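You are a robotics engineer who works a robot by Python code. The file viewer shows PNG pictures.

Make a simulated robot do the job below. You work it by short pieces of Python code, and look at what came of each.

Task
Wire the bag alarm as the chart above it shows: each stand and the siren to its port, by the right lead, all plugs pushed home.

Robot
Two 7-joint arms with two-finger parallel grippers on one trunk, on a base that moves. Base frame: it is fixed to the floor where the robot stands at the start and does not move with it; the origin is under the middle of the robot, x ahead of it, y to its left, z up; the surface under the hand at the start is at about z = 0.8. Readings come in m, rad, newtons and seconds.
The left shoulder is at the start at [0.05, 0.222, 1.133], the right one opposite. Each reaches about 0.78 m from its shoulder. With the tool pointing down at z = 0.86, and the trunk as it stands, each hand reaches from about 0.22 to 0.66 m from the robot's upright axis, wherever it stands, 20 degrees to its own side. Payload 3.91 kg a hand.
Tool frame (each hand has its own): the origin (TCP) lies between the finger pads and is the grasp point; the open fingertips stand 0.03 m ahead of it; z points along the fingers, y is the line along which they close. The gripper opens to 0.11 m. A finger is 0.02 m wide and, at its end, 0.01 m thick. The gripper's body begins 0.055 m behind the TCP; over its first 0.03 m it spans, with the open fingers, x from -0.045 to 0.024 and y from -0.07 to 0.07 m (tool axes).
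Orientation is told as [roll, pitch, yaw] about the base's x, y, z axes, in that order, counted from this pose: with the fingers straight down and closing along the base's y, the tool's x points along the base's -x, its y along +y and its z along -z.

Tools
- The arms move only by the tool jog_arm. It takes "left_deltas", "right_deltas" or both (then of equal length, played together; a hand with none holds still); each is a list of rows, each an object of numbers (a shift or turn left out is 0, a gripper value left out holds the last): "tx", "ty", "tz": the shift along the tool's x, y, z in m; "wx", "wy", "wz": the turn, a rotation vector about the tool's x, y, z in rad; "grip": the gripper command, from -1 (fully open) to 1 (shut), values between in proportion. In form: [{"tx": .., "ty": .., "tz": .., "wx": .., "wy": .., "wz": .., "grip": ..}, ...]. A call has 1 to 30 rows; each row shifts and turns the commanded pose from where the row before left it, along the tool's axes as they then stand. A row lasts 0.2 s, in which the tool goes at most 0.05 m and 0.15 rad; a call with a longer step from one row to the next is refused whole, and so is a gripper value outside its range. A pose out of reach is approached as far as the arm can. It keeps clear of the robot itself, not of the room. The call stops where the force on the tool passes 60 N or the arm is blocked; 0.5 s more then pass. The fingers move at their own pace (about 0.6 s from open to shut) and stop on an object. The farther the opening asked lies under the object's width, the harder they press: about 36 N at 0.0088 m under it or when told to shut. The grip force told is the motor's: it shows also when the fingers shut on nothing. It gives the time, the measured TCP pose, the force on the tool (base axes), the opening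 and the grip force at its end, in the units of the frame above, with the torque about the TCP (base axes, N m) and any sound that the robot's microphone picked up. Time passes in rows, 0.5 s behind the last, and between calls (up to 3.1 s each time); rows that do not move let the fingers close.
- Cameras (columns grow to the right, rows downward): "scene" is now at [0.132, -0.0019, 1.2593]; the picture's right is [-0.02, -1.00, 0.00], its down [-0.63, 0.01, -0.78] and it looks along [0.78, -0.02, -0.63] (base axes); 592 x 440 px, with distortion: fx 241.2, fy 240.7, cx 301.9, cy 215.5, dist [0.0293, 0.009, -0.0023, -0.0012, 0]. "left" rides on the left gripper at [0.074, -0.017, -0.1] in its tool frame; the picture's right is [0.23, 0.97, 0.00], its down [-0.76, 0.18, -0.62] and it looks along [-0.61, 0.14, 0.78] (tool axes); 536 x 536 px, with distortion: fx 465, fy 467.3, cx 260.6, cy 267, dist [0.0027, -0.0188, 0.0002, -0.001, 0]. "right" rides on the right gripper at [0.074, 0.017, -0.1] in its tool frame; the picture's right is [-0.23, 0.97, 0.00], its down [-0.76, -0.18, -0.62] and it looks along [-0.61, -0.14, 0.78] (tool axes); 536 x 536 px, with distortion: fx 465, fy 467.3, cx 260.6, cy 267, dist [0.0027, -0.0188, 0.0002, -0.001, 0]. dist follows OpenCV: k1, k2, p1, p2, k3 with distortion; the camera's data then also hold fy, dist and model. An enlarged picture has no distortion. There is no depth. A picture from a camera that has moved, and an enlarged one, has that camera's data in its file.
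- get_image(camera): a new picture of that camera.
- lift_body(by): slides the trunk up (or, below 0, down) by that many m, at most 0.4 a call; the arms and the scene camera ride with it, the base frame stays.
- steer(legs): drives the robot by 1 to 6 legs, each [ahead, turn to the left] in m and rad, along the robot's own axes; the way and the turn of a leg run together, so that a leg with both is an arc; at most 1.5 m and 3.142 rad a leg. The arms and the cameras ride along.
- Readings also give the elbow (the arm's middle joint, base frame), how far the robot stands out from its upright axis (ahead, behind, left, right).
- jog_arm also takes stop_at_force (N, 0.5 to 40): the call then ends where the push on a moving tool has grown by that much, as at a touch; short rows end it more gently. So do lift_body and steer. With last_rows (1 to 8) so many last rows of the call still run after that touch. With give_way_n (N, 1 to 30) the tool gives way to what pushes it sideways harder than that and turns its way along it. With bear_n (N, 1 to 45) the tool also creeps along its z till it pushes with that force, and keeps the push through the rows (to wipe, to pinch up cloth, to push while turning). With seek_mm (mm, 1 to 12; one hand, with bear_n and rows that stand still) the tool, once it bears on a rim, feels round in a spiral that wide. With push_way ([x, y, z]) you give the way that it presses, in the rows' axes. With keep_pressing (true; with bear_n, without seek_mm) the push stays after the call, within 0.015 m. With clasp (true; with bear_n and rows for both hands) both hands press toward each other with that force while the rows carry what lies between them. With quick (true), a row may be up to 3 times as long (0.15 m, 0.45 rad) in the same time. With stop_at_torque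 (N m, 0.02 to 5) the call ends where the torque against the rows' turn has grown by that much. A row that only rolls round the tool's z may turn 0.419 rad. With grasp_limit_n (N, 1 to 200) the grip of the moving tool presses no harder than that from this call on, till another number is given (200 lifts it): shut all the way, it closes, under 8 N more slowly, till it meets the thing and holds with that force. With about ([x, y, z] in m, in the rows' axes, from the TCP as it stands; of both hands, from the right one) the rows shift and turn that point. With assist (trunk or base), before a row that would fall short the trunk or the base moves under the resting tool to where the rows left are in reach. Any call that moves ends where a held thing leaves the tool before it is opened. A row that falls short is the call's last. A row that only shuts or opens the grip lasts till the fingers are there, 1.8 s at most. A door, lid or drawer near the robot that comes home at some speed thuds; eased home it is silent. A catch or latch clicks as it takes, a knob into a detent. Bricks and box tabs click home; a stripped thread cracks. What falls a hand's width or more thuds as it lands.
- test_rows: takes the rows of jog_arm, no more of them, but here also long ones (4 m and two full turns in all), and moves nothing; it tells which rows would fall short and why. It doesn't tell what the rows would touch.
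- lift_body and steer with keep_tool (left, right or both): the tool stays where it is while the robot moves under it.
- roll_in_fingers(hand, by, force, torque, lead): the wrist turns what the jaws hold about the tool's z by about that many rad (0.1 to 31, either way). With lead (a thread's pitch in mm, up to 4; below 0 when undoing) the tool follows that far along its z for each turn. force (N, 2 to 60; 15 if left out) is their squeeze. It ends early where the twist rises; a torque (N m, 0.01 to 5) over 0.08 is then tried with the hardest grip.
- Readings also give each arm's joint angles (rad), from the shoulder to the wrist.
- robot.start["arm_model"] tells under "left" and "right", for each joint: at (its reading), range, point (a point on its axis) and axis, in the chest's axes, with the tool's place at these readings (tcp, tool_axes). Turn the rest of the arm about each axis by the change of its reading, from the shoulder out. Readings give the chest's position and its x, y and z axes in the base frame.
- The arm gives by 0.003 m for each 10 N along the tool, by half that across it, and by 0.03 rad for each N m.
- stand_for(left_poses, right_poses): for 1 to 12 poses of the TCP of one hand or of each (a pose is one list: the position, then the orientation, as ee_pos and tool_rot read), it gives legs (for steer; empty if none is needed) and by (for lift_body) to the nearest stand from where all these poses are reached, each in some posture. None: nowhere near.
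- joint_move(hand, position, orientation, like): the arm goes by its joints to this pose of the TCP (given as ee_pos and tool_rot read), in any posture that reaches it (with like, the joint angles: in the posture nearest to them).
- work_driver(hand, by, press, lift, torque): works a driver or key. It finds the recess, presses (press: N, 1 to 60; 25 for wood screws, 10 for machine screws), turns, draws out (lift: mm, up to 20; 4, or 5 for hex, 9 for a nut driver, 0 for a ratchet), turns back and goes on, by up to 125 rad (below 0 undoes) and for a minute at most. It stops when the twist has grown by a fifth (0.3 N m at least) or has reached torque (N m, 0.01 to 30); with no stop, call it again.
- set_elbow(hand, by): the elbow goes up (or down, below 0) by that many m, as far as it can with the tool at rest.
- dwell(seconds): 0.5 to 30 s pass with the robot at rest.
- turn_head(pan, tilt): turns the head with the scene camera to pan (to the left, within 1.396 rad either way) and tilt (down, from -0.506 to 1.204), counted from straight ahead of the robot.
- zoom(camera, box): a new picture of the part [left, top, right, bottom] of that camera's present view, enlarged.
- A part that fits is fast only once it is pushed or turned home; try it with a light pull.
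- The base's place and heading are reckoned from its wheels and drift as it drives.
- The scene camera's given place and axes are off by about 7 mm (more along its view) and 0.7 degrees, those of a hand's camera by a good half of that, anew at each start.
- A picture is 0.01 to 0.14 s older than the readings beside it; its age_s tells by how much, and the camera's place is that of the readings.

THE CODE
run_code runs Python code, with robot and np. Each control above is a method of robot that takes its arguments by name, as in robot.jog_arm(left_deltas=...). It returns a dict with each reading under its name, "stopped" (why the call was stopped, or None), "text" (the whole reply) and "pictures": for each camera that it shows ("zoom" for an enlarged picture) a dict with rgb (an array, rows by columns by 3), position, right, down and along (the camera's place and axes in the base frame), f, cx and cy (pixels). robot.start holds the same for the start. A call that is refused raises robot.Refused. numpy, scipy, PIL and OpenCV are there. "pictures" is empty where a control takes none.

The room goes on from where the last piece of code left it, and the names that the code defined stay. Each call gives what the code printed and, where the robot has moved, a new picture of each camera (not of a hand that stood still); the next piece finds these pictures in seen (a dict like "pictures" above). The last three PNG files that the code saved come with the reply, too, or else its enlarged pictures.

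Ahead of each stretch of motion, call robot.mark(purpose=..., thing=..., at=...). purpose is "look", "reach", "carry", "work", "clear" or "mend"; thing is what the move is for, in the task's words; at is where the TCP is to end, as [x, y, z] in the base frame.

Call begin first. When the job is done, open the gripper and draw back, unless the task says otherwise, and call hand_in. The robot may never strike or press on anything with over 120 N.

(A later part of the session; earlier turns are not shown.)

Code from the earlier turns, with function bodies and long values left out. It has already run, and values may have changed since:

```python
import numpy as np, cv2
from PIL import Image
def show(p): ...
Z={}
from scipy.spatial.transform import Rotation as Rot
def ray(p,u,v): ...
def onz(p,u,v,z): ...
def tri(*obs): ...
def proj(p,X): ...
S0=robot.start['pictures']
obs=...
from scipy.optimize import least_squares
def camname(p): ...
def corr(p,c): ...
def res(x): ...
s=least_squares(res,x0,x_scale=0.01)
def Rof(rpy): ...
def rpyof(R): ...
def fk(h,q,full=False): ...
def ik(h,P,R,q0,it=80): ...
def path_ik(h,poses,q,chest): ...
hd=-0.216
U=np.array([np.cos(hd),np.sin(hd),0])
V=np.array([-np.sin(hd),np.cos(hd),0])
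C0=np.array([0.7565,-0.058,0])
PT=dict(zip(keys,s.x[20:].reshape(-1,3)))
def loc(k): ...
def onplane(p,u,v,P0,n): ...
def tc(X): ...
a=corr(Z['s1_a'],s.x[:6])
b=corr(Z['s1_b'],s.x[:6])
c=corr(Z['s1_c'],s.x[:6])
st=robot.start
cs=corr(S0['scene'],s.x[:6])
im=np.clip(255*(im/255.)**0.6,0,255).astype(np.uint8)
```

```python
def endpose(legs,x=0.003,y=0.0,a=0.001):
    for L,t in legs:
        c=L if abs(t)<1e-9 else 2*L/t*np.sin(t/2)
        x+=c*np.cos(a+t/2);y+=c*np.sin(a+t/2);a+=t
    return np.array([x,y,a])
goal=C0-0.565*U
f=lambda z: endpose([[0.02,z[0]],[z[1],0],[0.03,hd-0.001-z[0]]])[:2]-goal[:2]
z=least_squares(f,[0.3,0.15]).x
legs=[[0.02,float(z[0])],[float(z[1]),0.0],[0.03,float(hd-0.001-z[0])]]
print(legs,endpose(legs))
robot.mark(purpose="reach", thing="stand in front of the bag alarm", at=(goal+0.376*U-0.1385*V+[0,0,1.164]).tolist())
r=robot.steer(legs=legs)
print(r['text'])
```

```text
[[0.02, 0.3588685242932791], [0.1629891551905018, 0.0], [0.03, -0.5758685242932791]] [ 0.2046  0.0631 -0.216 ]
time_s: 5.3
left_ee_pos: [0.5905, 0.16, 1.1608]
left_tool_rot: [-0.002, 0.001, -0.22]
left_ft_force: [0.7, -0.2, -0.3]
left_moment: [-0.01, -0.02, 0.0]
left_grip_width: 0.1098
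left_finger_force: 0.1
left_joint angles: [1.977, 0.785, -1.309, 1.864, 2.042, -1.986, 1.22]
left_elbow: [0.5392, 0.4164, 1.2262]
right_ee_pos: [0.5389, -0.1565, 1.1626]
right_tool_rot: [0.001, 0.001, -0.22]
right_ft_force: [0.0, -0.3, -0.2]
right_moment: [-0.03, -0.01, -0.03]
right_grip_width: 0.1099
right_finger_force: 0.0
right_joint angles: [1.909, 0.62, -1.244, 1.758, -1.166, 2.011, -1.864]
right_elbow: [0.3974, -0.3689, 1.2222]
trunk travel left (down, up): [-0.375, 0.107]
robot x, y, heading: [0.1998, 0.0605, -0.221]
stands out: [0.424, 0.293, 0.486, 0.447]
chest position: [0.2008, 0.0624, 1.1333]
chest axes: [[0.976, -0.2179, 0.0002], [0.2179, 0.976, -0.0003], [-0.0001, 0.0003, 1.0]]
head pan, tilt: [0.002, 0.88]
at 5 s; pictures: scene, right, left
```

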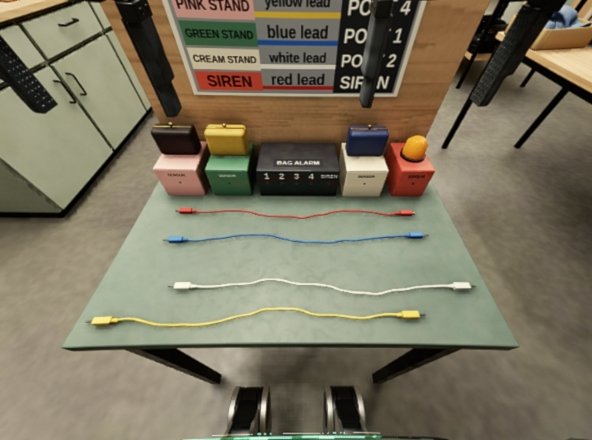

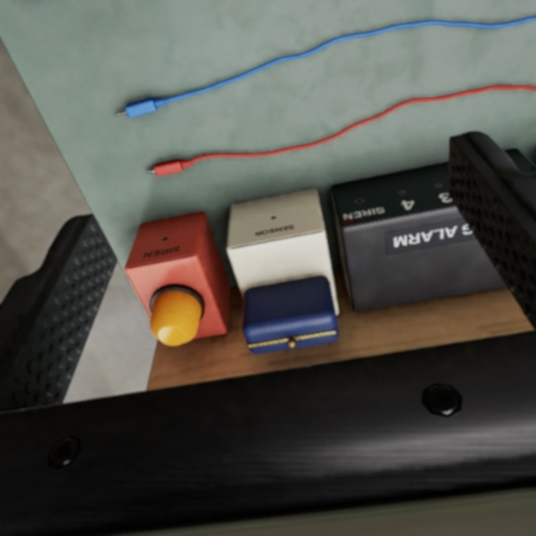

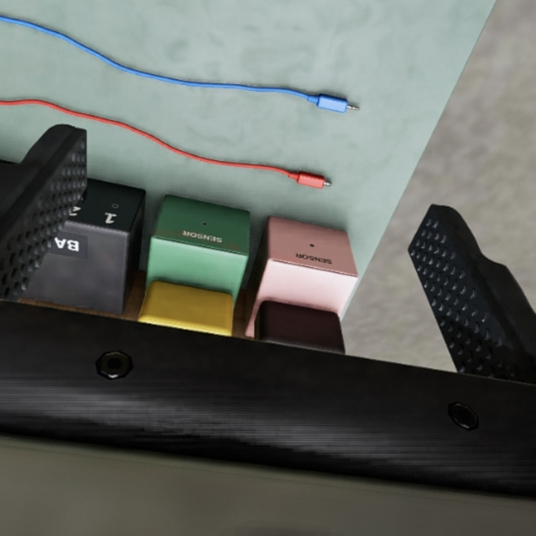

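```python
ST2=r; S2=dict(seen)
def zm(name,cam,box):
    Z[name]=robot.zoom(camera=cam,box=box)['pictures']['zoom']; Z[name]['cam']=cam; return Z[name]
zm('s2_chart','scene',[165,0,425,100])
zm('s2_a','scene',[150,160,250,250])
zm('s2_b','scene',[340,160,440,250])
```

```text
at 5 s; pictures: 024_zoom.png, 025_zoom.png, 026_zoom.png
```

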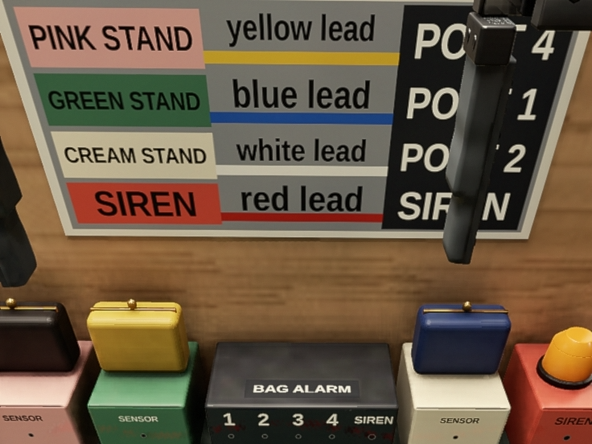

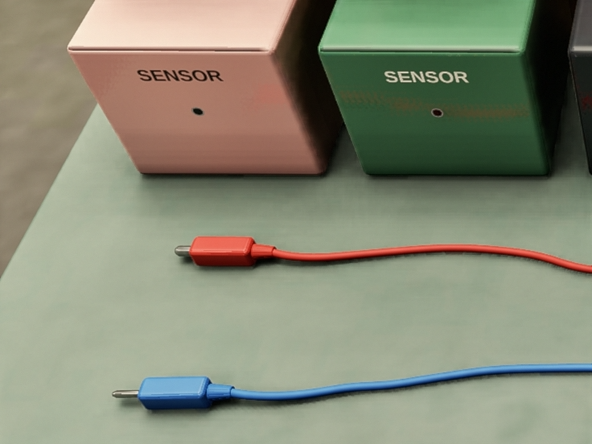

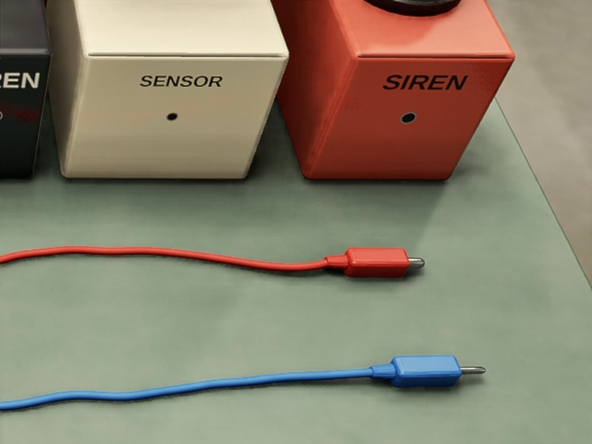

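```python
zm('s2_hub','scene',[250,140,350,215])
zm('s2_c','scene',[55,255,205,365])
zm('s2_d','scene',[380,255,530,365])
```

```text
at 5 s; pictures: 027_zoom.png, 028_zoom.png, 029_zoom.png
```

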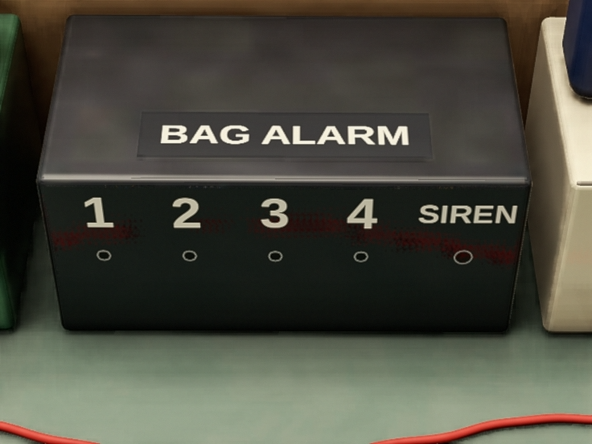

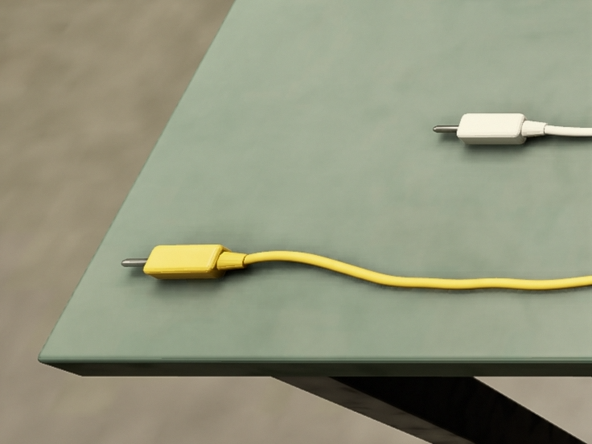

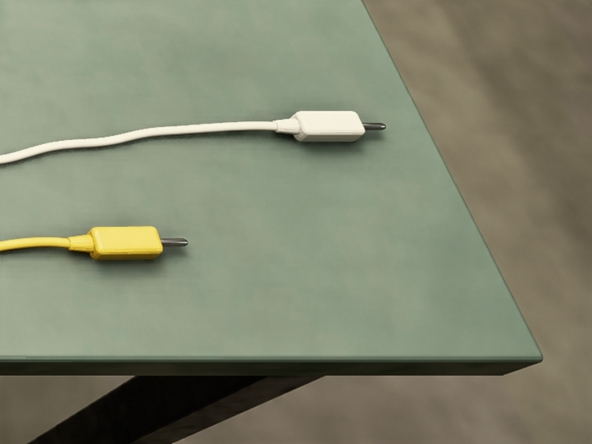

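```python
zm('r2_a','right',[105,85,205,185])
zm('r2_b','right',[145,150,295,300])
zm('r2_c','right',[335,135,465,265])
```

```text
at 5 s; pictures: 030_zoom.png, 031_zoom.png, 032_zoom.png
```

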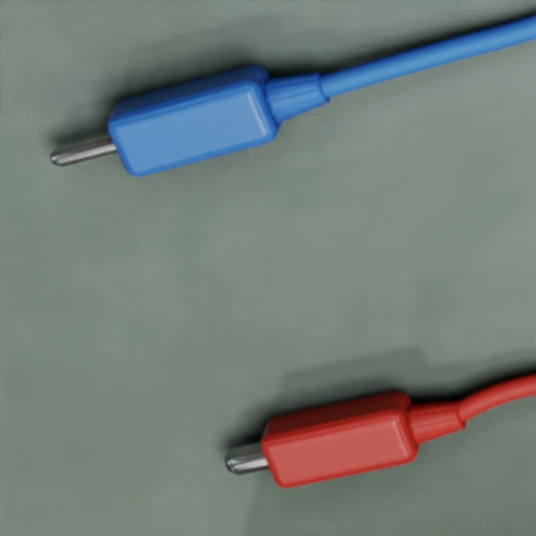

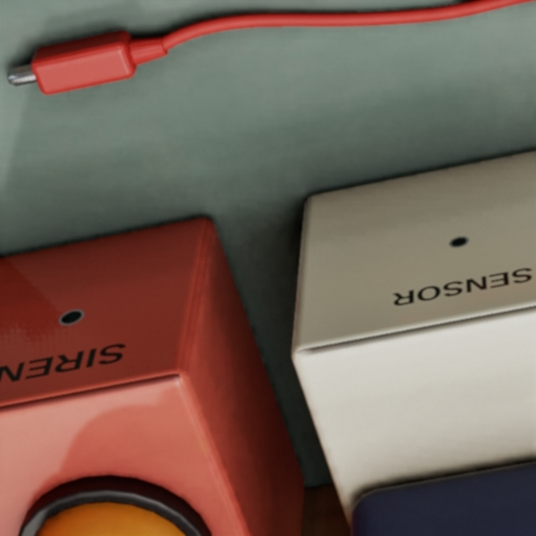

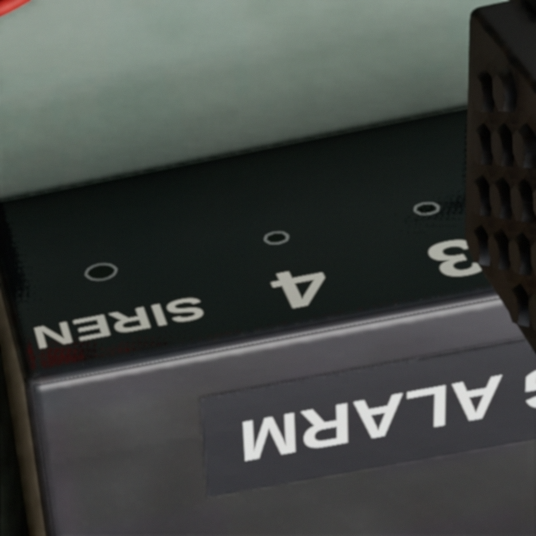

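```python
zm('l2_a','left',[265,85,375,195])
zm('l2_b','left',[95,160,225,290])
zm('l2_c','left',[255,190,365,300])
```

```text
at 5 s; pictures: 033_zoom.png, 034_zoom.png, 035_zoom.png
```

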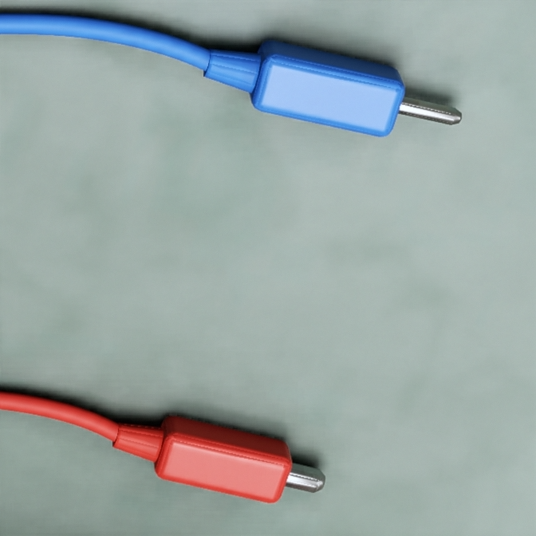

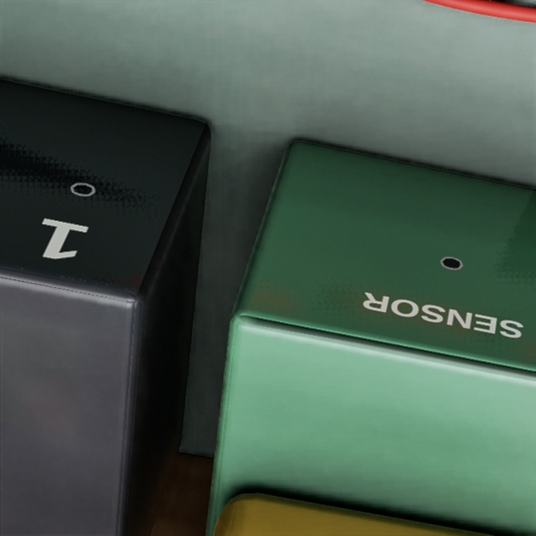

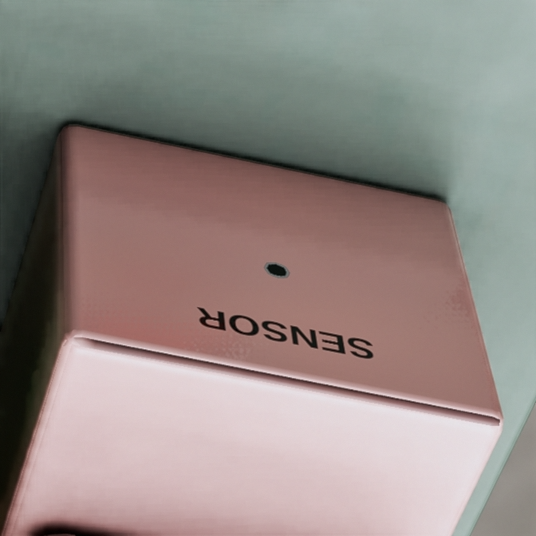

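```python
# tag older pictures
for k,p in Z.items():
    if 'cam' not in p: p['cam']=camname(p); p['old']=True
    p['view']=p['cam']+str(np.round(p['position'],3).tolist())
def add(k,*o): obs.setdefault(k,[]).extend([(Z[n],u,v) for n,u,v in o])
obs.pop('hub_bl');obs.pop('hub_br')
add('rL_tip',('s2_a',174.5,250.5),('l2_a',325,481.5)); add('rL_tail',('s2_a',274,252),('l2_a',116,436))
add('bL_tip',('s2_a',112,394),('l2_a',462,118)); add('bL_tail',('s2_a',232,392.5),('l2_a',208,63))
add('rR_tip',('s2_b',424.5,263),('r2_a',225,462)); add('rR_tail',('s2_b',326,263),('r2_a',463,414))
add('bR_tip',('s2_b',486,370),('r2_a',51,159)); add('bR_tail',('s2_b',371,373),('r2_a',324,86))
add('wL_tip',('s2_c',433,129)); add('wL_tail',('s2_c',545,129)); add('yL_tip',('s2_c',121.5,263)); add('yL_tail',('s2_c',244,260))
add('wR_tip',('s2_d',386,126)); add('wR_tail',('s2_d',276,126)); add('yR_tip',('s2_d',188,242)); add('yR_tail',('s2_d',69,243))
add('p1',('s2_hub',104,255.5),('s1_c',134,278),('l2_b',83,190)); add('p2',('s2_hub',190,256),('s1_c',203.5,286.5))
add('p3',('s2_hub',275.5,256.3),('s1_c',273,295.5),('r2_c',426.5,209)); add('p4',('s2_hub',361,256.7),('s1_c',344,304.5),('r2_c',276.3,238))
add('pS',('s2_hub',463.3,257.3),('s1_c',430,315.5),('r2_c',101,271.5))
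add('p_pink',('s2_a',197.5,112),('s1_a',176,286),('l2_c',277,270)); add('p_green',('s2_a',437,113),('s1_a',359,310),('l2_b',451.5,263.5))
add('p_cream',('s2_b',172,117),('s1_b',193,306.5),('r2_b',458.5,242)); add('p_siren',('s2_b',408.5,117.5),('s1_b',407,334),('r2_b',71,317.5))
def fastproj(p,X):
    X=X-p['position'];w=X@p['along'];return np.array([p['cx']+p['f']*(X@p['right'])/w,p['cy']+p['f']*(X@p['down'])/w])
HP=0.006
def BA(verbose=True,extra=None):
    global CAL,PT,ZT,ZP,VC
    keys=list(obs);views=sorted({p['view'] for k in keys for p,_,_ in obs[k]});nv=len(views)
    pics={id(p):p for k in keys for p,_,_ in obs[k]}
    def unpack(x):
        C={'scene':x[0:6],'left':x[6:12],'right':x[12:18]}
        return C,x[18],x[19],x[20:23],dict(zip(views,x[23:23+6*nv].reshape(-1,6))),dict(zip(keys,x[23+6*nv:].reshape(-1,3)))
    def res(x,rep=False):
        C,zt,zp,od,VV,P=unpack(x);o=[];cp={}
        Ro=Rot.from_rotvec([0,0,od[2]]).as_matrix()
        for i,p in pics.items():
            q=corr(p,C[p['cam']]+VV[p['view']])
            if p.get('old'):
                q['position']=Ro@q['position']+[od[0],od[1],0]
                for a in('right','down','along'):q[a]=Ro@q[a]
            cp[i]=q
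        for k in keys:
            X=P[k]
            for p,u,v in obs[k]:
                q=cp[id(p)];dist=np.linalg.norm(X-q['position'])
                sg=np.hypot(0.7,(0.0003 if k[0]!='p' else 0.00008)*p['f']/dist)
                e=fastproj(q,X)-[u,v];o+=list(e/sg)
                if rep and np.abs(e/sg).max()>2.5:print('outlier',k,p['view'],e)
            if 'tip' in k or 'tail' in k:o.append((X[2]-zt-(0.0055 if k[0]=='r' else HP))/0.0005)
            elif k[0]=='p':o.append((X[2]-zp)/0.0002)
        o.append((zp-zt-0.045)/0.001)
        o+=list(x[0:3]/0.006)+list(x[3:6]/0.009)+list(x[6:9]/0.003)+list(x[9:12]/0.005)+list(x[12:15]/0.003)+list(x[15:18]/0.005)+list(od/0.01)
        for v in views:o+=list(VV[v][:3]/0.0004)+list(VV[v][3:]/0.001)
        if extra:o+=extra(C,zt,zp,P)
        return np.array(o)
    x0=np.r_[np.concatenate([CAL[c] for c in('scene','left','right')]),ZT,ZP,np.zeros(3+6*nv),np.concatenate([PT[k] if k in PT else tri(*obs[k])[0] for k in keys])]
    s=least_squares(res,x0,x_scale=0.003,method='lm',max_nfev=2000)
    CAL,ZT,ZP,od,VC,PT=unpack(s.x);res(s.x,True)
    sd=np.sqrt(np.diag(np.linalg.inv(s.jac.T@s.jac)))
    if verbose:
        print('cost',s.cost,len(s.fun)-len(s.x),'ZT',ZT,'ZP',ZP,sd[18:20],'odo',od)
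        for i,c in enumerate(('scene','left','right')):print(c,CAL[c],sd[6*i:6*i+6])
    return dict(zip(keys,sd[23+6*nv:].reshape(-1,3)))
CAL={'scene':s.x[:6],'left':s.x[6:12],'right':s.x[12:18]};ZT=0.797;ZP=0.842
SD=BA()
def setframe():
    global U,V,C0,hd
    pp=np.array([PT[k] for k in PT if k[0]=='p'])[:,:2];m=pp.mean(0);v=np.linalg.svd(pp-m)[2][0];v*=np.sign(v[1])
    V=np.r_[v,0];U=np.array([v[1],-v[0],0]);hd=np.arctan2(U[1],U[0]);C0=np.r_[m,0];print('heading',hd,C0)
setframe()
def tc(X): return np.array([(X-C0)@U,(X-C0)@V,X[2]-ZT])
for k in PT:print(k,PT[k],tc(PT[k]),SD[k])
```

```text
cost 22.421603351440364 149 ZT 0.8033876605327209 ZP 0.8497235630092631 [0.0049 0.0046] odo [ 0.0022 -0.0003 -0.0058]
scene [ 0.0037 -0.0067 -0.0113  0.0039  0.0111  0.0014] [0.0023 0.002  0.002  0.0018 0.0025 0.0024]
left [ 0.0001 -0.0001 -0.001   0.001  -0.0001  0.0002] [0.0025 0.0021 0.002  0.0028 0.0036 0.003 ]
right [ 0.0009 -0.004   0.0034  0.0031  0.0033  0.0018] [0.0024 0.0021 0.002  0.0029 0.0028 0.0028]
heading -0.2255431240263723 [ 0.7487 -0.0592  0.    ]
yR_tip [ 0.4048 -0.2193  0.8093] [-0.2993 -0.233   0.0059] [0.002  0.0034 0.005 ]
yR_tail [ 0.416  -0.1675  0.8093] [-0.3    -0.1799  0.0059] [0.002 0.003 0.005]
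wR_tip [ 0.4322 -0.3417  0.8094] [-0.2453 -0.3461  0.0061] [0.0022 0.0045 0.005 ]
wR_tail [ 0.444  -0.2898  0.8094] [-0.2454 -0.293   0.0061] [0.0021 0.004  0.005 ]
bR_tip [ 0.5597 -0.3208  0.8093] [-0.1256 -0.2973  0.006 ] [0.0027 0.0043 0.005 ]
bR_tail [ 0.5702 -0.2688  0.8092] [-0.1271 -0.2442  0.0058] [0.0027 0.0038 0.005 ]
rR_tip [ 0.6247 -0.327   0.8091] [-0.061  -0.2888  0.0057] [0.0031 0.0044 0.005 ]
rR_tail [ 0.6361 -0.2796  0.8088] [-0.0604 -0.24    0.0054] [0.0032 0.004  0.005 ]
yL_tip [0.5285 0.3577 0.8092] [-0.3078  0.357   0.0058] [0.0025 0.0042 0.005 ]
yL_tail [0.5176 0.306  0.8095] [-0.3069  0.3043  0.0062] [0.0024 0.0038 0.005 ]
wL_tip [0.5624 0.2338 0.8091] [-0.2471  0.2439  0.0057] [0.0026 0.0032 0.005 ]
wL_tail [0.5507 0.1822 0.8095] [-0.2469  0.191   0.0061] [0.0025 0.0028 0.005 ]
bL_tip [0.6768 0.2575 0.8091] [-0.1409  0.2926  0.0057] [0.0035 0.0034 0.005 ]
bL_tail [0.6663 0.2055 0.8094] [-0.1394  0.2395  0.006 ] [0.0034 0.003  0.005 ]
rL_tip [0.7593 0.2386 0.809 ] [-0.0562  0.2926  0.0056] [0.0043 0.0034 0.005 ]
rL_tail [0.7485 0.1912 0.8091] [-0.0562  0.244   0.0057] [0.0041 0.003  0.005 ]
p1 [0.7649 0.0116 0.8497] [-0.      0.0726  0.0463] [0.0042 0.0024 0.0046]
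p2 [ 0.757  -0.0231  0.8497] [0.     0.037  0.0464] [0.0042 0.0024 0.0046]
p3 [ 0.7491 -0.0577  0.8497] [0.0001 0.0015 0.0463] [0.0041 0.0025 0.0046]
p4 [ 0.7411 -0.0924  0.8497] [ 0.0001 -0.0341  0.0464] [0.004  0.0027 0.0046]
pS [ 0.7315 -0.1338  0.8498] [-0.0001 -0.0766  0.0464] [0.0039 0.0029 0.0046]
p_pink [0.8121 0.2176 0.8498] [-0.      0.284   0.0464] [0.0048 0.0032 0.0046]
p_green [0.7856 0.1021 0.8497] [-0.      0.1654  0.0463] [0.0044 0.0025 0.0046]
p_cream [ 0.7116 -0.2205  0.8497] [-0.0001 -0.1656  0.0463] [0.0038 0.0035 0.0046]
p_siren [ 0.6851 -0.3363  0.8497] [-0.     -0.2843  0.0463] [0.0036 0.0045 0.0046]
at 5 s; pictures: none, as the robot has not moved
```

```python
from scipy.interpolate import PchipInterpolator, CubicSpline
LAST=ST2
def pose(h,r=None):
    r=r or LAST; return np.array(r[h+'_ee_pos'],float),Rof(r[h+'_tool_rot'])
def gval(w): return float(np.clip(1-w/0.055,-1,1))
def W(u,v,z): return C0+u*U+v*V+np.array([0,0,ZT+z])
TH=np.radians(20)
def RT(yaw,th=None): return Rof([0,-(TH if th is None else th),hd+yaw])
def sample(h,wps,n,ease=True,start=None):
    """wps: list of (t in 0..1, P, R, opening or None); returns n+1 poses"""
    P0,Rs=start or pose(h)
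    ts=[0]+[w[0] for w in wps]
    Ps=np.array([P0]+[w[1] for w in wps])
    es=np.unwrap(np.array([rpyof(Rs)]+[rpyof(w[2]) for w in wps]),axis=0)
    x=np.linspace(0,1,n+1)
    if ease: x=0.45*x+0.55*(3*x**2-2*x**3)
    fp=PchipInterpolator(ts,Ps);fe=PchipInterpolator(ts,es)
    gs=[(w[0],w[3]) for w in wps if len(w)>3 and w[3] is not None]
    g=[None]*(n+1)
    if gs:
        g=np.interp(x,[0]+[a for a,_ in gs],[LAST[h+'_grip_width']]+[b for _,b in gs])
    return [(fp(t),Rof(fe(t)),gg) for t,gg in zip(x,g)]
def torows(ps):
    rows=[]
    for (P,R,_),(P2,R2,g) in zip(ps[:-1],ps[1:]):
        t=R.T@(P2-P);w=Rot.from_matrix(R.T@R2).as_rotvec()
        row=dict(zip(('tx','ty','tz','wx','wy','wz'),map(float,np.r_[t,w])))
        if g is not None: row['grip']=gval(g)
        rows.append(row)
    return rows
def plan(wl=None,wr=None,vmax=0.042,wmax=0.135,nmin=2):
    for n in range(nmin,31):
        out={};ok=True
        for h,w in (('left',wl),('right',wr)):
            if w is None: continue
            rows=torows(sample(h,w,n));out[h+'_deltas']=rows
            ok&=all(np.linalg.norm([q['tx'],q['ty'],q['tz']])<=vmax and np.linalg.norm([q['wx'],q['wy'],q['wz']])<=wmax for q in rows)
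        if ok: return out
    raise ValueError('too long')
def rep(r):
    print('t',r['time_s'],'stopped',r['stopped'])
    for h in('left','right'):
        P,R=pose(h,r);e=np.array(r[h+'_tool_rot'])-[0,0,hd]
        print(h,'tc',tc(P),'rpy',np.round(np.degrees(e),2),'w',r[h+'_grip_width'],'ff',r[h+'_finger_force'],'F',np.round([np.dot(r[h+'_ft_force'],a) for a in (U,V,[0,0,1])],1),'q',r[h+'_joint angles'])
    print('chest',r['chest position'],r['robot x, y, heading'])
    known=('time_s','left_','right_','trunk','robot x','stands','chest','head pan')
    for l in r['text'].split('\n'):
        if not l.startswith(known): print('  >>',l)
def go(**k):
    global LAST
    LAST=robot.jog_arm(**k);rep(LAST);return LAST
PIN={'r':0.0095,'b':0.014,'w':0.014,'y':0.014}
def grasp_pose(k,back=0.013,tipz=0.0048,off=0.0):
    tip,tail=PT[k+'_tip'],PT[k+'_tail'];a=tip-tail;a[2]=0;a/=np.linalg.norm(a)
    R=Rof([0,-TH,np.arctan2(a[1],a[0])])
    F=tip-a*(PIN[k[0]]+back)-off*U;F[2]=ZT+tipz
    return F-0.03*R[:,2],R
GL=grasp_pose('rL',off=0.009);GR=grasp_pose('rR',off=0.005)
up=np.array([0,0,0.07])
pl=plan([(1,GL[0]+up-0.008*U,GL[1],0.036)],[(1,GR[0]+up-0.008*U,GR[1],0.036)])
print(len(pl['left_deltas']),tc(GL[0]),tc(GR[0]))
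print(robot.test_rows(**pl)['text'])
```

```text
16 [-0.0652  0.2599  0.033 ] [-0.0656 -0.256   0.033 ]
every row is in reach
at 5 s; pictures: scene
```

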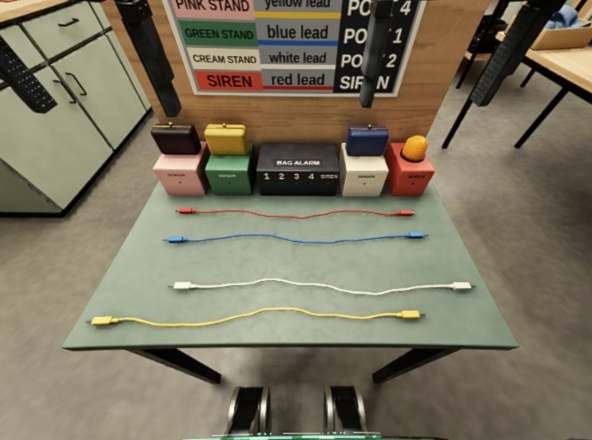

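```python
robot.mark(purpose="reach", thing="red lead's plugs", at=GR[0].tolist())
r=go(**pl)
```

```text
t 9.0 stopped None
left tc [-0.0723  0.2604  0.101 ] rpy [  0.29 -20.11  89.87] w 0.0361 ff 0.0 F [-0.6  1.1 -0.1] q [1.691, 0.675, -1.908, 1.56, 1.445, -1.581, 2.449]
right tc [-0.0735 -0.2543  0.103 ] rpy [ -0.06 -20.17 -90.78] w 0.0361 ff 0.1 F [-0.4 -0.7 -0.9] q [1.648, 0.674, -1.84, 1.573, -1.723, 1.63, -0.653]
chest [0.2003, 0.0629, 1.1336] [0.1998, 0.0605, -0.221]
  >> left joints allow a turn about the tool's z of: [5.411, -0.524]
  >> right joints allow a turn about the tool's z of: [3.665, -2.269]
at 9 s; pictures: scene, right, left
```

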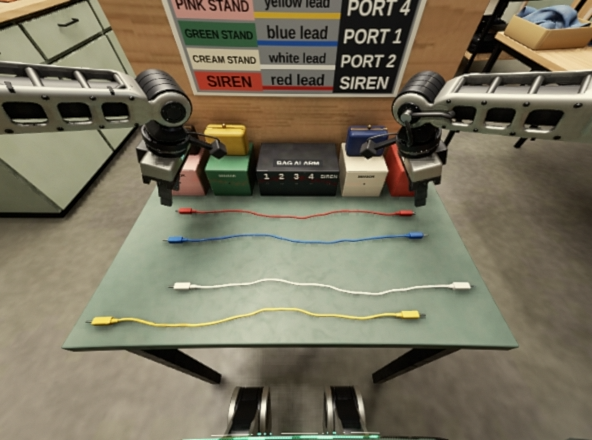

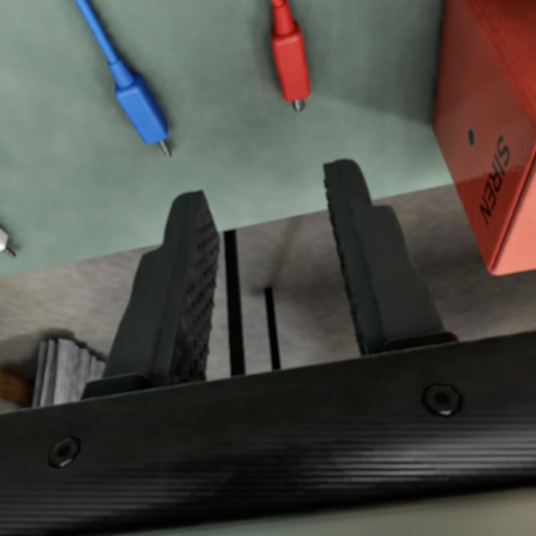

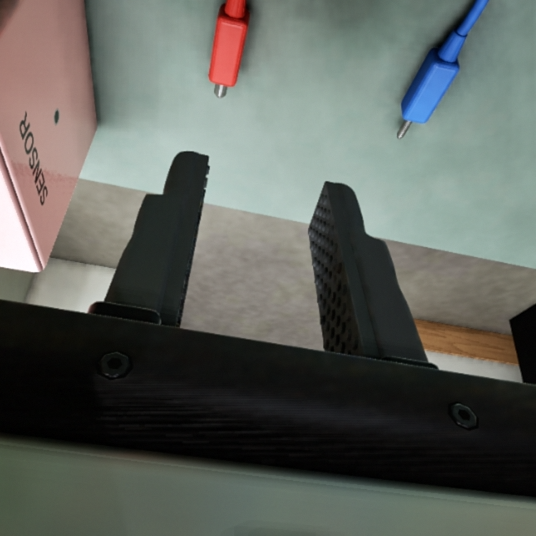

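```python
def zm(name,cam,box):
    p=robot.zoom(camera=cam,box=box)['pictures']['zoom']; p['cam']=cam; p['view']=cam+str(LAST['time_s']); p['st']=LAST; Z[name]=p; return p
S3=dict(seen)
zm('l3_a','left',[150,0,330,180]); zm('l3_b','left',[315,15,495,195]); zm('l3_c','left',[10,70,110,170])
```

```text
at 9 s; pictures: 040_zoom.png, 041_zoom.png, 042_zoom.png
```

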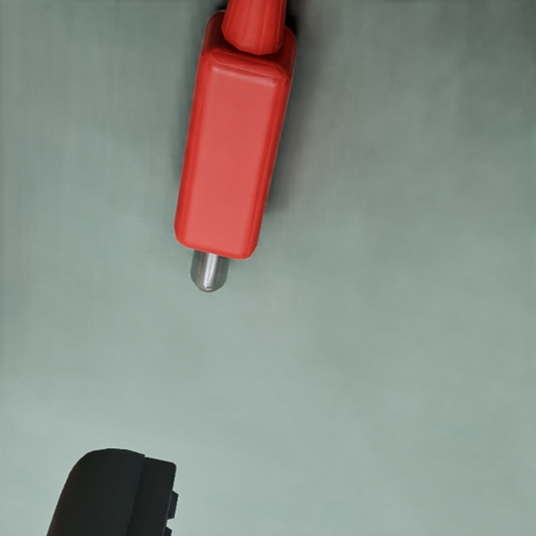

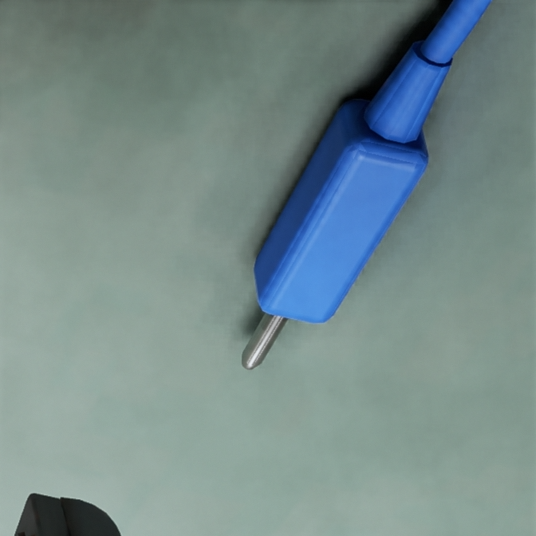

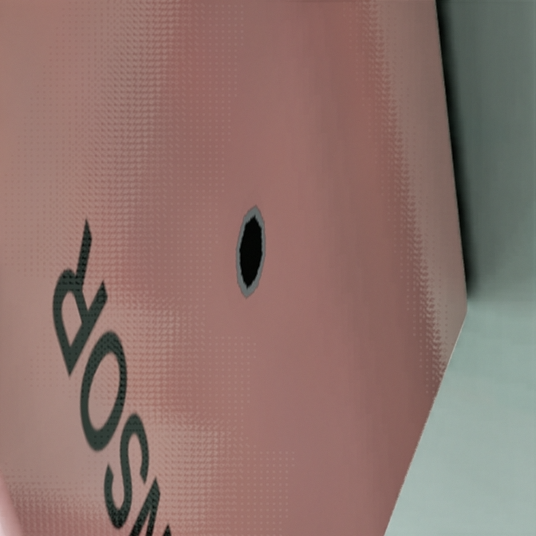

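```python
zm('r3_a','right',[220,0,400,180]); zm('r3_b','right',[60,40,240,220]); zm('r3_c','right',[420,90,520,190])
```

```text
at 9 s; pictures: 043_zoom.png, 044_zoom.png, 045_zoom.png
```

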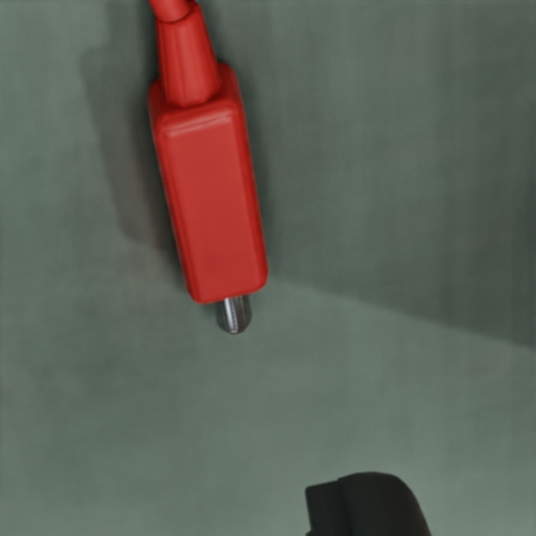

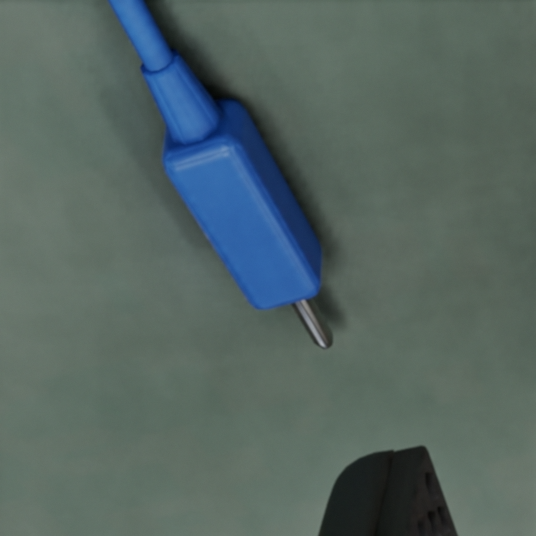

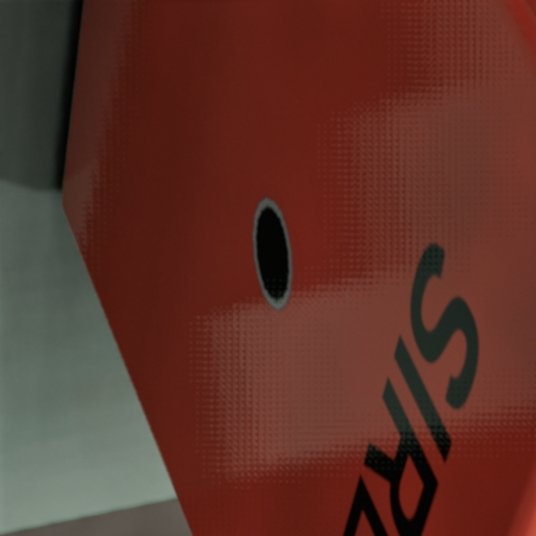

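```python
add('rL_tip',('l3_a',208,287)); add('bL_tip',('l3_b',248.5,367)); add('bL_tail',('l3_b',434,52)); add('p_pink',('l3_c',251,251.5))
add('rR_tip',('r3_a',235.5,329)); add('rR_tail',('r3_a',174,8)); add('bR_tip',('r3_b',325.5,346)); add('bR_tail',('r3_b',160,60)); add('p_siren',('r3_c',272.5,253.5))
Z['r2_c']['st']=ST2
FO=[(Z['l3_a'],176.5,462.5,-1,1.5),(Z['l3_b'],30.5,493,1,1.5),(Z['r3_a'],305.5,487,1,1.5),(Z['r3_b'],426,445.5,-1,1.5),(Z['r2_c'],471,9,1,2)]
for h,pts in (('left',[(86.5,130,-1),(432,204,1)]),('right',[(93,214,-1)])):
    p=dict(S2[h]);p['cam']=h;p['st']=ST2
    for u,v,sg in pts:
        o,d=ray(p,u,v);q={k:x for k,x in p.items() if k not in('dist','fy')};uv=fastproj(q,o+d);FO.append((q,uv[0],uv[1],sg,1.2))
def fextra(C,zt,zp,P,pr=False):
    o=[]
    for p,u,v,sg,sd in FO:
        h=p['cam'];Pp,R=pose(h,p['st']);w=p['st'][h+'_grip_width']
        e=fastproj(corr(p,C[h]),Pp+R@[0.0095,sg*(w/2+0.0003),0.03])-[u,v]
        o+=list(e/np.hypot(sd,0.0004*p['f']/0.15))
        if pr:print(h,sg,w,e*0.15/p['f']*1000,'mm')
    return o
SD=BA(); fextra(CAL,0,0,0,True)
SD=BA(extra=fextra); fextra(CAL,0,0,0,True)
setframe()
for k in PT:print(k,PT[k],tc(PT[k]),SD[k])
```

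```text
cost 27.81358417128235 167 ZT 0.7989121727072723 ZP 0.8462429519760333 [0.0019 0.0019] odo [-0.0007 -0.0003 -0.0059]
scene [ 0.006  -0.0049 -0.0146  0.005   0.0105  0.0002] [0.0011 0.0016 0.0009 0.0016 0.0016 0.0014]
left [ 0.0005 -0.001  -0.003  -0.0005  0.0003 -0.0007] [0.0013 0.0015 0.0011 0.0019 0.0026 0.0022]
right [-0.0025 -0.0033  0.0021  0.0019  0.0035 -0.    ] [0.0011 0.0015 0.0011 0.0019 0.0021 0.0018]
left -1 0.0361 [-0.8294 -0.042 ] mm
left 1 0.0361 [-1.7046 -0.3221] mm
right 1 0.0361 [-1.37    0.2433] mm
right -1 0.0361 [-0.462  -0.2146] mm
right 1 0.1099 [-2.7105 -0.203 ] mm
left -1 0.1098 [-0.5639  1.3874] mm
left 1 0.1098 [-1.5697  1.2539] mm
right -1 0.1099 [-1.2961 -1.1095] mm
cost 42.855860505189824 183 ZT 0.7984155801254228 ZP 0.845784929247004 [0.0007 0.0006] odo [-0.0007 -0.     -0.0056]
scene [ 0.0065 -0.0048 -0.014   0.0045  0.01    0.0022] [0.001  0.001  0.0006 0.0016 0.0016 0.001 ]
left [-0.0009 -0.0009 -0.0025 -0.0005  0.0022  0.0021] [0.0004 0.0004 0.0005 0.0015 0.0017 0.0015]
right [-0.0042 -0.0036  0.0031  0.003   0.0056  0.0026] [0.0003 0.0003 0.0004 0.0015 0.0016 0.0013]
left -1 0.0361 [ 0.2442 -0.266 ] mm
left 1 0.0361 [-0.534  -0.5953] mm
right 1 0.0361 [0.1443 0.4585] mm
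right -1 0.0361 [0.7455 0.1345] mm
right 1 0.1099 [-0.9044 -0.128 ] mm
left -1 0.1098 [0.3643 1.2132] mm
left 1 0.1098 [-0.3373  0.9293] mm
right -1 0.1099 [-0.4118 -0.6323] mm
heading -0.22731475967675727 [ 0.7504 -0.0615  0.    ]
yR_tip [ 0.4025 -0.2238  0.8043] [-0.3024 -0.2365  0.0059] [0.0005 0.0006 0.0008]
yR_tail [ 0.4138 -0.1713  0.8043] [-0.3032 -0.1828  0.0059] [0.0005 0.0006 0.0008]
wR_tip [ 0.4302 -0.3475  0.8044] [-0.2475 -0.3508  0.006 ] [0.0006 0.0007 0.0008]
wR_tail [ 0.4421 -0.2951  0.8044] [-0.2477 -0.297   0.006 ] [0.0006 0.0006 0.0008]
bR_tip [ 0.5594 -0.3264  0.8043] [-0.1264 -0.3012  0.0058] [0.0005 0.0006 0.0007]
bR_tail [ 0.5702 -0.2739  0.8039] [-0.1277 -0.2476  0.0054] [0.0004 0.0005 0.0007]
rR_tip [ 0.6251 -0.3327  0.8041] [-0.061  -0.2924  0.0057] [0.0005 0.0006 0.0007]
rR_tail [ 0.6365 -0.2845  0.804 ] [-0.0607 -0.2429  0.0056] [0.0004 0.0005 0.0007]
yL_tip [0.5281 0.3609 0.8043] [-0.3118  0.3615  0.0059] [0.0006 0.0008 0.0008]
yL_tail [0.517  0.3085 0.8046] [-0.3108  0.3079  0.0062] [0.0006 0.0007 0.0008]
wL_tip [0.5624 0.2353 0.8042] [-0.2501  0.2468  0.0058] [0.0006 0.0006 0.0008]
wL_tail [0.5505 0.1829 0.8045] [-0.2499  0.1931  0.0061] [0.0005 0.0005 0.0008]
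bL_tip [0.6783 0.2594 0.8043] [-0.1425  0.2964  0.0059] [0.0005 0.0005 0.0007]
bL_tail [0.6678 0.2066 0.8043] [-0.1409  0.2426  0.0058] [0.0004 0.0005 0.0007]
rL_tip [0.762  0.2402 0.8041] [-0.0567  0.2966  0.0057] [0.0005 0.0006 0.0007]
rL_tail [0.751  0.1921 0.8041] [-0.0566  0.2472  0.0057] [0.0006 0.0005 0.0008]
p1 [0.767  0.0101 0.8457] [0.     0.0736 0.0473] [0.0006 0.0004 0.0007]
p2 [ 0.7588 -0.0251  0.8458] [0.     0.0374 0.0474] [0.0006 0.0004 0.0007]
p3 [ 0.7508 -0.0601  0.8458] [0.0001 0.0014 0.0474] [0.0005 0.0004 0.0007]
p4 [ 0.7427 -0.0953  0.8458] [ 0.0001 -0.0346  0.0474] [0.0005 0.0004 0.0007]
pS [ 0.7328 -0.1371  0.8458] [-0.0001 -0.0776  0.0474] [0.0005 0.0004 0.0007]
p_pink [0.8152 0.2187 0.8459] [-0.      0.2876  0.0474] [0.0006 0.0005 0.0007]
p_green [0.7881 0.1016 0.8458] [-0.      0.1675  0.0474] [0.0006 0.0005 0.0007]
p_cream [ 0.7126 -0.2248  0.8457] [ 0.     -0.1676  0.0473] [0.0005 0.0005 0.0007]
p_siren [ 0.6855 -0.3417  0.8459] [-0.     -0.2876  0.0474] [0.0005 0.0007 0.0006]
at 9 s; pictures: none, as the robot has not moved
```

```python
GL=grasp_pose('rL',off=0.0085);GR=grasp_pose('rR',off=0.004)
print(tc(GL[0]),tc(GR[0]))
pl=plan([(0.55,GL[0]+[0,0,0.025],GL[1]),(1,GL[0],GL[1])],[(0.55,GR[0]+[0,0,0.025],GR[1]),(1,GR[0],GR[1])],vmax=0.018)
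robot.mark(purpose="reach", thing="red lead's plugs", at=GR[0].tolist())
r=go(**pl)
zm('l4','left',[150,80,380,310]); zm('r4','right',[150,80,380,310])
```

```text
[-0.0651  0.2638  0.033 ] [-0.0648 -0.2596  0.033 ]
t 10.6 stopped None
left tc [-0.0645  0.2636  0.0358] rpy [ -0.52 -20.11  90.2 ] w 0.0361 ff 0.1 F [-0.2  0.5  0.5] q [1.543, 0.618, -1.948, 1.44, 1.356, -1.438, 2.452]
right tc [-0.0638 -0.2609  0.0331] rpy [ -0.06 -20.17 -90.62] w 0.0361 ff 0.1 F [-0.4  0.3  0.2] q [1.499, 0.621, -1.885, 1.438, -1.813, 1.48, -0.675]
chest [0.2002, 0.0618, 1.1352] [0.1998, 0.0605, -0.221]
  >> left joints allow a turn about the tool's z of: [5.411, -0.524]
  >> right joints allow a turn about the tool's z of: [3.665, -2.269]
at 11 s; pictures: scene, right, left, 047_zoom.png, 048_zoom.png
```

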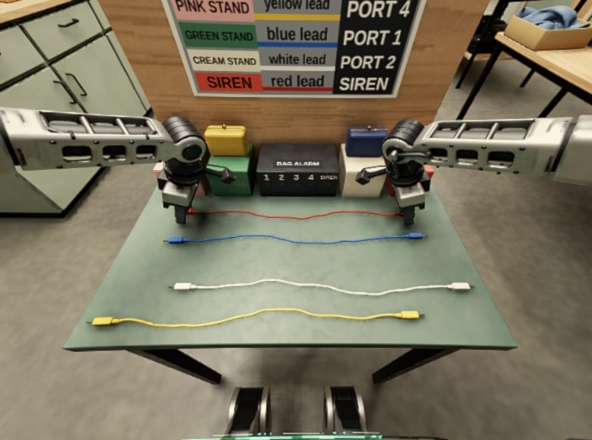

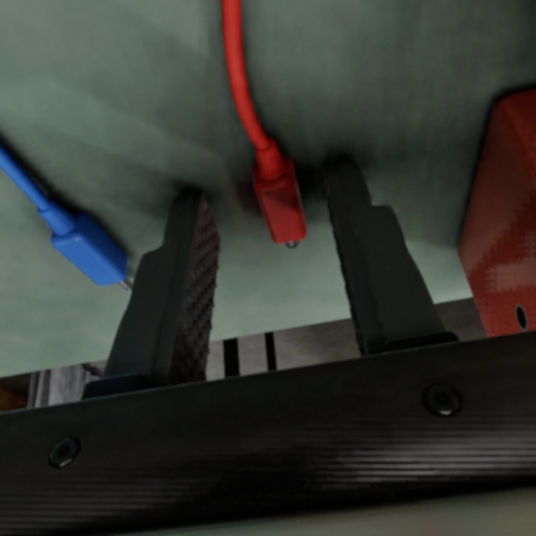

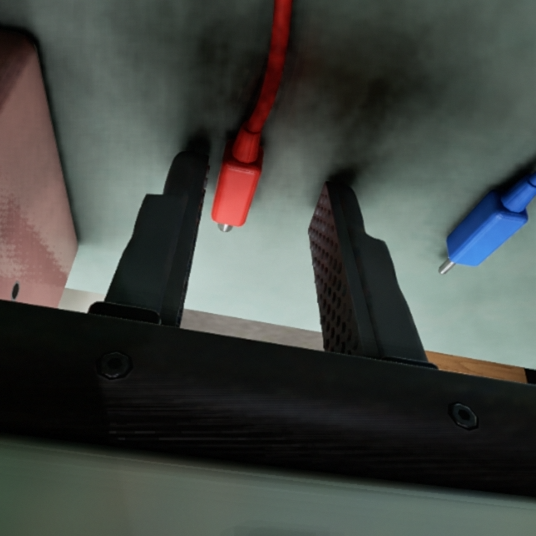

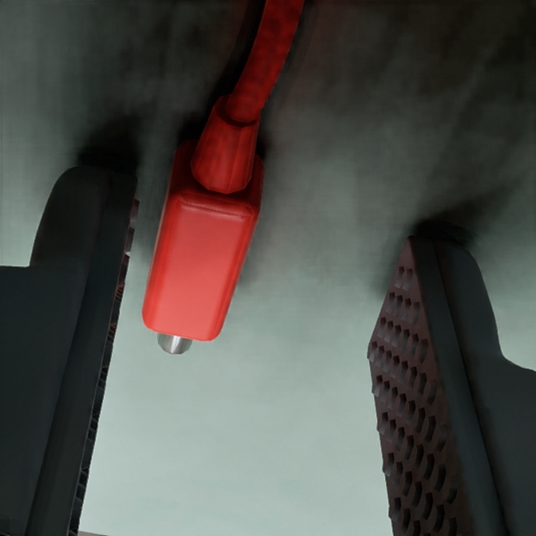

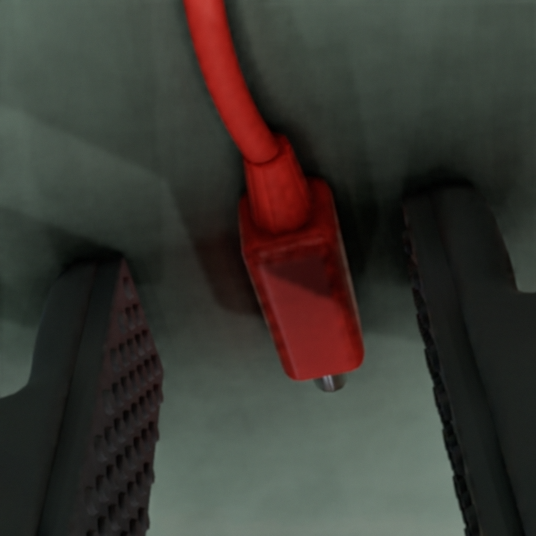

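```python
def cal(p): return corr(p,CAL[p['cam']])
add('rL_tail',('l4',237,109)); add('rR_tail',('r4',266,150))
for k,n in (('rL','l4'),('rR','r4')):
    print(k,fastproj(cal(Z[n]),PT[k+'_tip']),fastproj(cal(Z[n]),PT[k+'_tail']))
zm('l4b','left',[0,240,100,340]); zm('r4b','right',[436,260,536,360])
# top-face corners of plugs from two views
for n,o in dict(L_front_l=[(Z['l3_a'],175,244),(Z['l4'],143,326)],L_front_r=[(Z['l3_a'],255,258),(Z['l4'],218,341)],R_front_l=[(Z['r3_a'],192,303),(Z['r4'],288,380)],R_front_r=[(Z['r3_a'],268,287),(Z['r4'],364,367)]).items():
    X,e=tri(*[(cal(p),u,v) for p,u,v in o]);print(n,tc(X),e)
```

```text
rL [187.1352 351.5406] [254.0296 115.152 ]
rR [335.7741 386.3101] [269.7193 151.255 ]
L_front_l [-0.05    0.291   0.0064] [0.0009226212598660795, 0.0009226212598662132]
L_front_r [-0.0616  0.2896  0.0074] [0.001090515603369157, 0.0010905156033694642]
R_front_l [-0.0667 -0.2829  0.0095] [0.00027939112118266675, 0.00027939112118283165]
R_front_r [-0.0556 -0.2833  0.0095] [0.0002971801823500407, 0.00029718018235031597]
at 11 s; pictures: 050_zoom.png, 051_zoom.png
```

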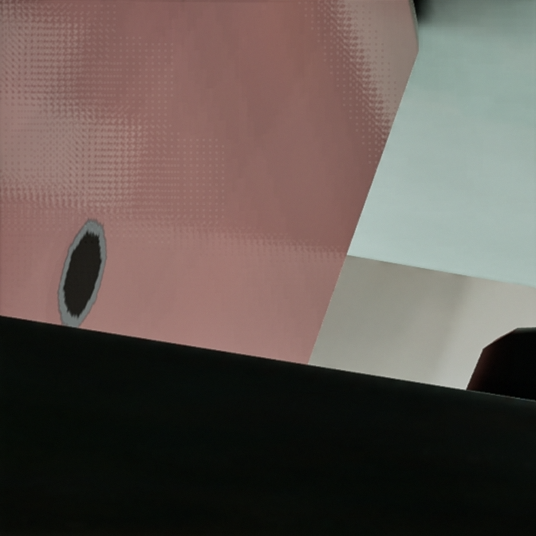

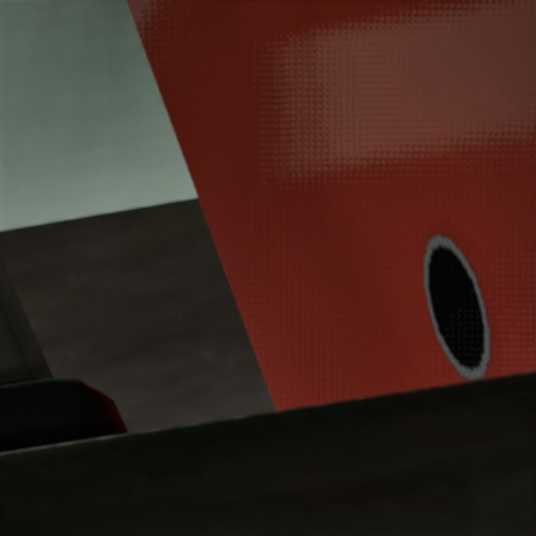

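```python
for n,k,uv in (('l4b','p_pink',(82,273)),('r4b','p_siren',(457,308))):
    q=cal(Z[n]);e=fastproj(q,PT[k])-uv;print(n,e,e*((PT[k]-q['position'])@q['along'])/q['f']*1000,'mm')
for n,k,uv in (('l3_c','p_pink',(251,251.5)),('r3_c','p_siren',(272.5,253.5)),('l3_a','rL_tip',(208,287)),('l3_b','bL_tail',(434,52))):
    q=cal(Z[n]);e=fastproj(q,PT[k])-uv;print(n,e,e*((PT[k]-q['position'])@q['along'])/q['f']*1000,'mm')
S4=dict(seen)
for nm,S in (('3',S3),('4',S4)):
  for h in('left','right'):
    p=dict(S[h]);p['cam']=h;q=cal(p);k='b'+h[0].upper()
    print(nm,h,proj(q,PT[k+'_tip']),proj(q,PT[k+'_tail']))
for stt in (ST2,Z['l3_a']['st'],LAST):
  for h in('left','right'):
    p,R=fk(h,stt[h+'_joint angles']);Rc=np.array(stt['chest axes']).T
    P,Rm=pose(h,stt);d=Rc@p+stt['chest position']-P
    print(h,'fk-reading',np.array([d@U,d@V,d[2]])*1000,np.degrees(Rot.from_matrix(Rc@R@Rm.T).as_rotvec()))
zm('l4c','left',[416,160,536,280]); zm('r4c','right',[25,180,145,300])
```

```text
l4b [33.4748 17.7513] [1.764  0.9354] mm
r4b [7.6029 2.8556] [0.4005 0.1504] mm
l3_c [  0.6622 -11.4129] [ 0.0451 -0.778 ] mm
r3_c [ 2.621  -3.2299] [ 0.1846 -0.2274] mm
l3_a [ 0.7966 -5.3318] [ 0.1192 -0.7978] mm
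l3_b [ 2.6576 -5.7559] [ 0.3368 -0.7294] mm
3 left [399.6054 136.1092] [461.9563  29.7686]
3 right [169.1416 156.0028] [112.9524  59.2876]
4 left [447.2166 273.829 ] [543.2587 182.4756]
4 right [133.1014 290.5744] [ 47.74  206.232]
left fk-reading [0.8997 0.7028 0.826 ] [-0.0337 -0.0558  0.0259]
right fk-reading [1.2049 1.1172 0.9443] [-0.0451 -0.0371 -0.0356]
left fk-reading [-0.042  -0.4118  1.5677] [-0.0721 -0.0638  0.0076]
right fk-reading [-0.4352 -0.1513  0.6711] [0.0577 0.0886 0.1467]
left fk-reading [-0.4028 -0.3665 -1.4289] [-0.0026  0.0925  0.0984]
right fk-reading [-0.5065  0.541  -0.8092] [ 0.1185 -0.0007  0.1589]
at 11 s; pictures: 052_zoom.png, 053_zoom.png
```

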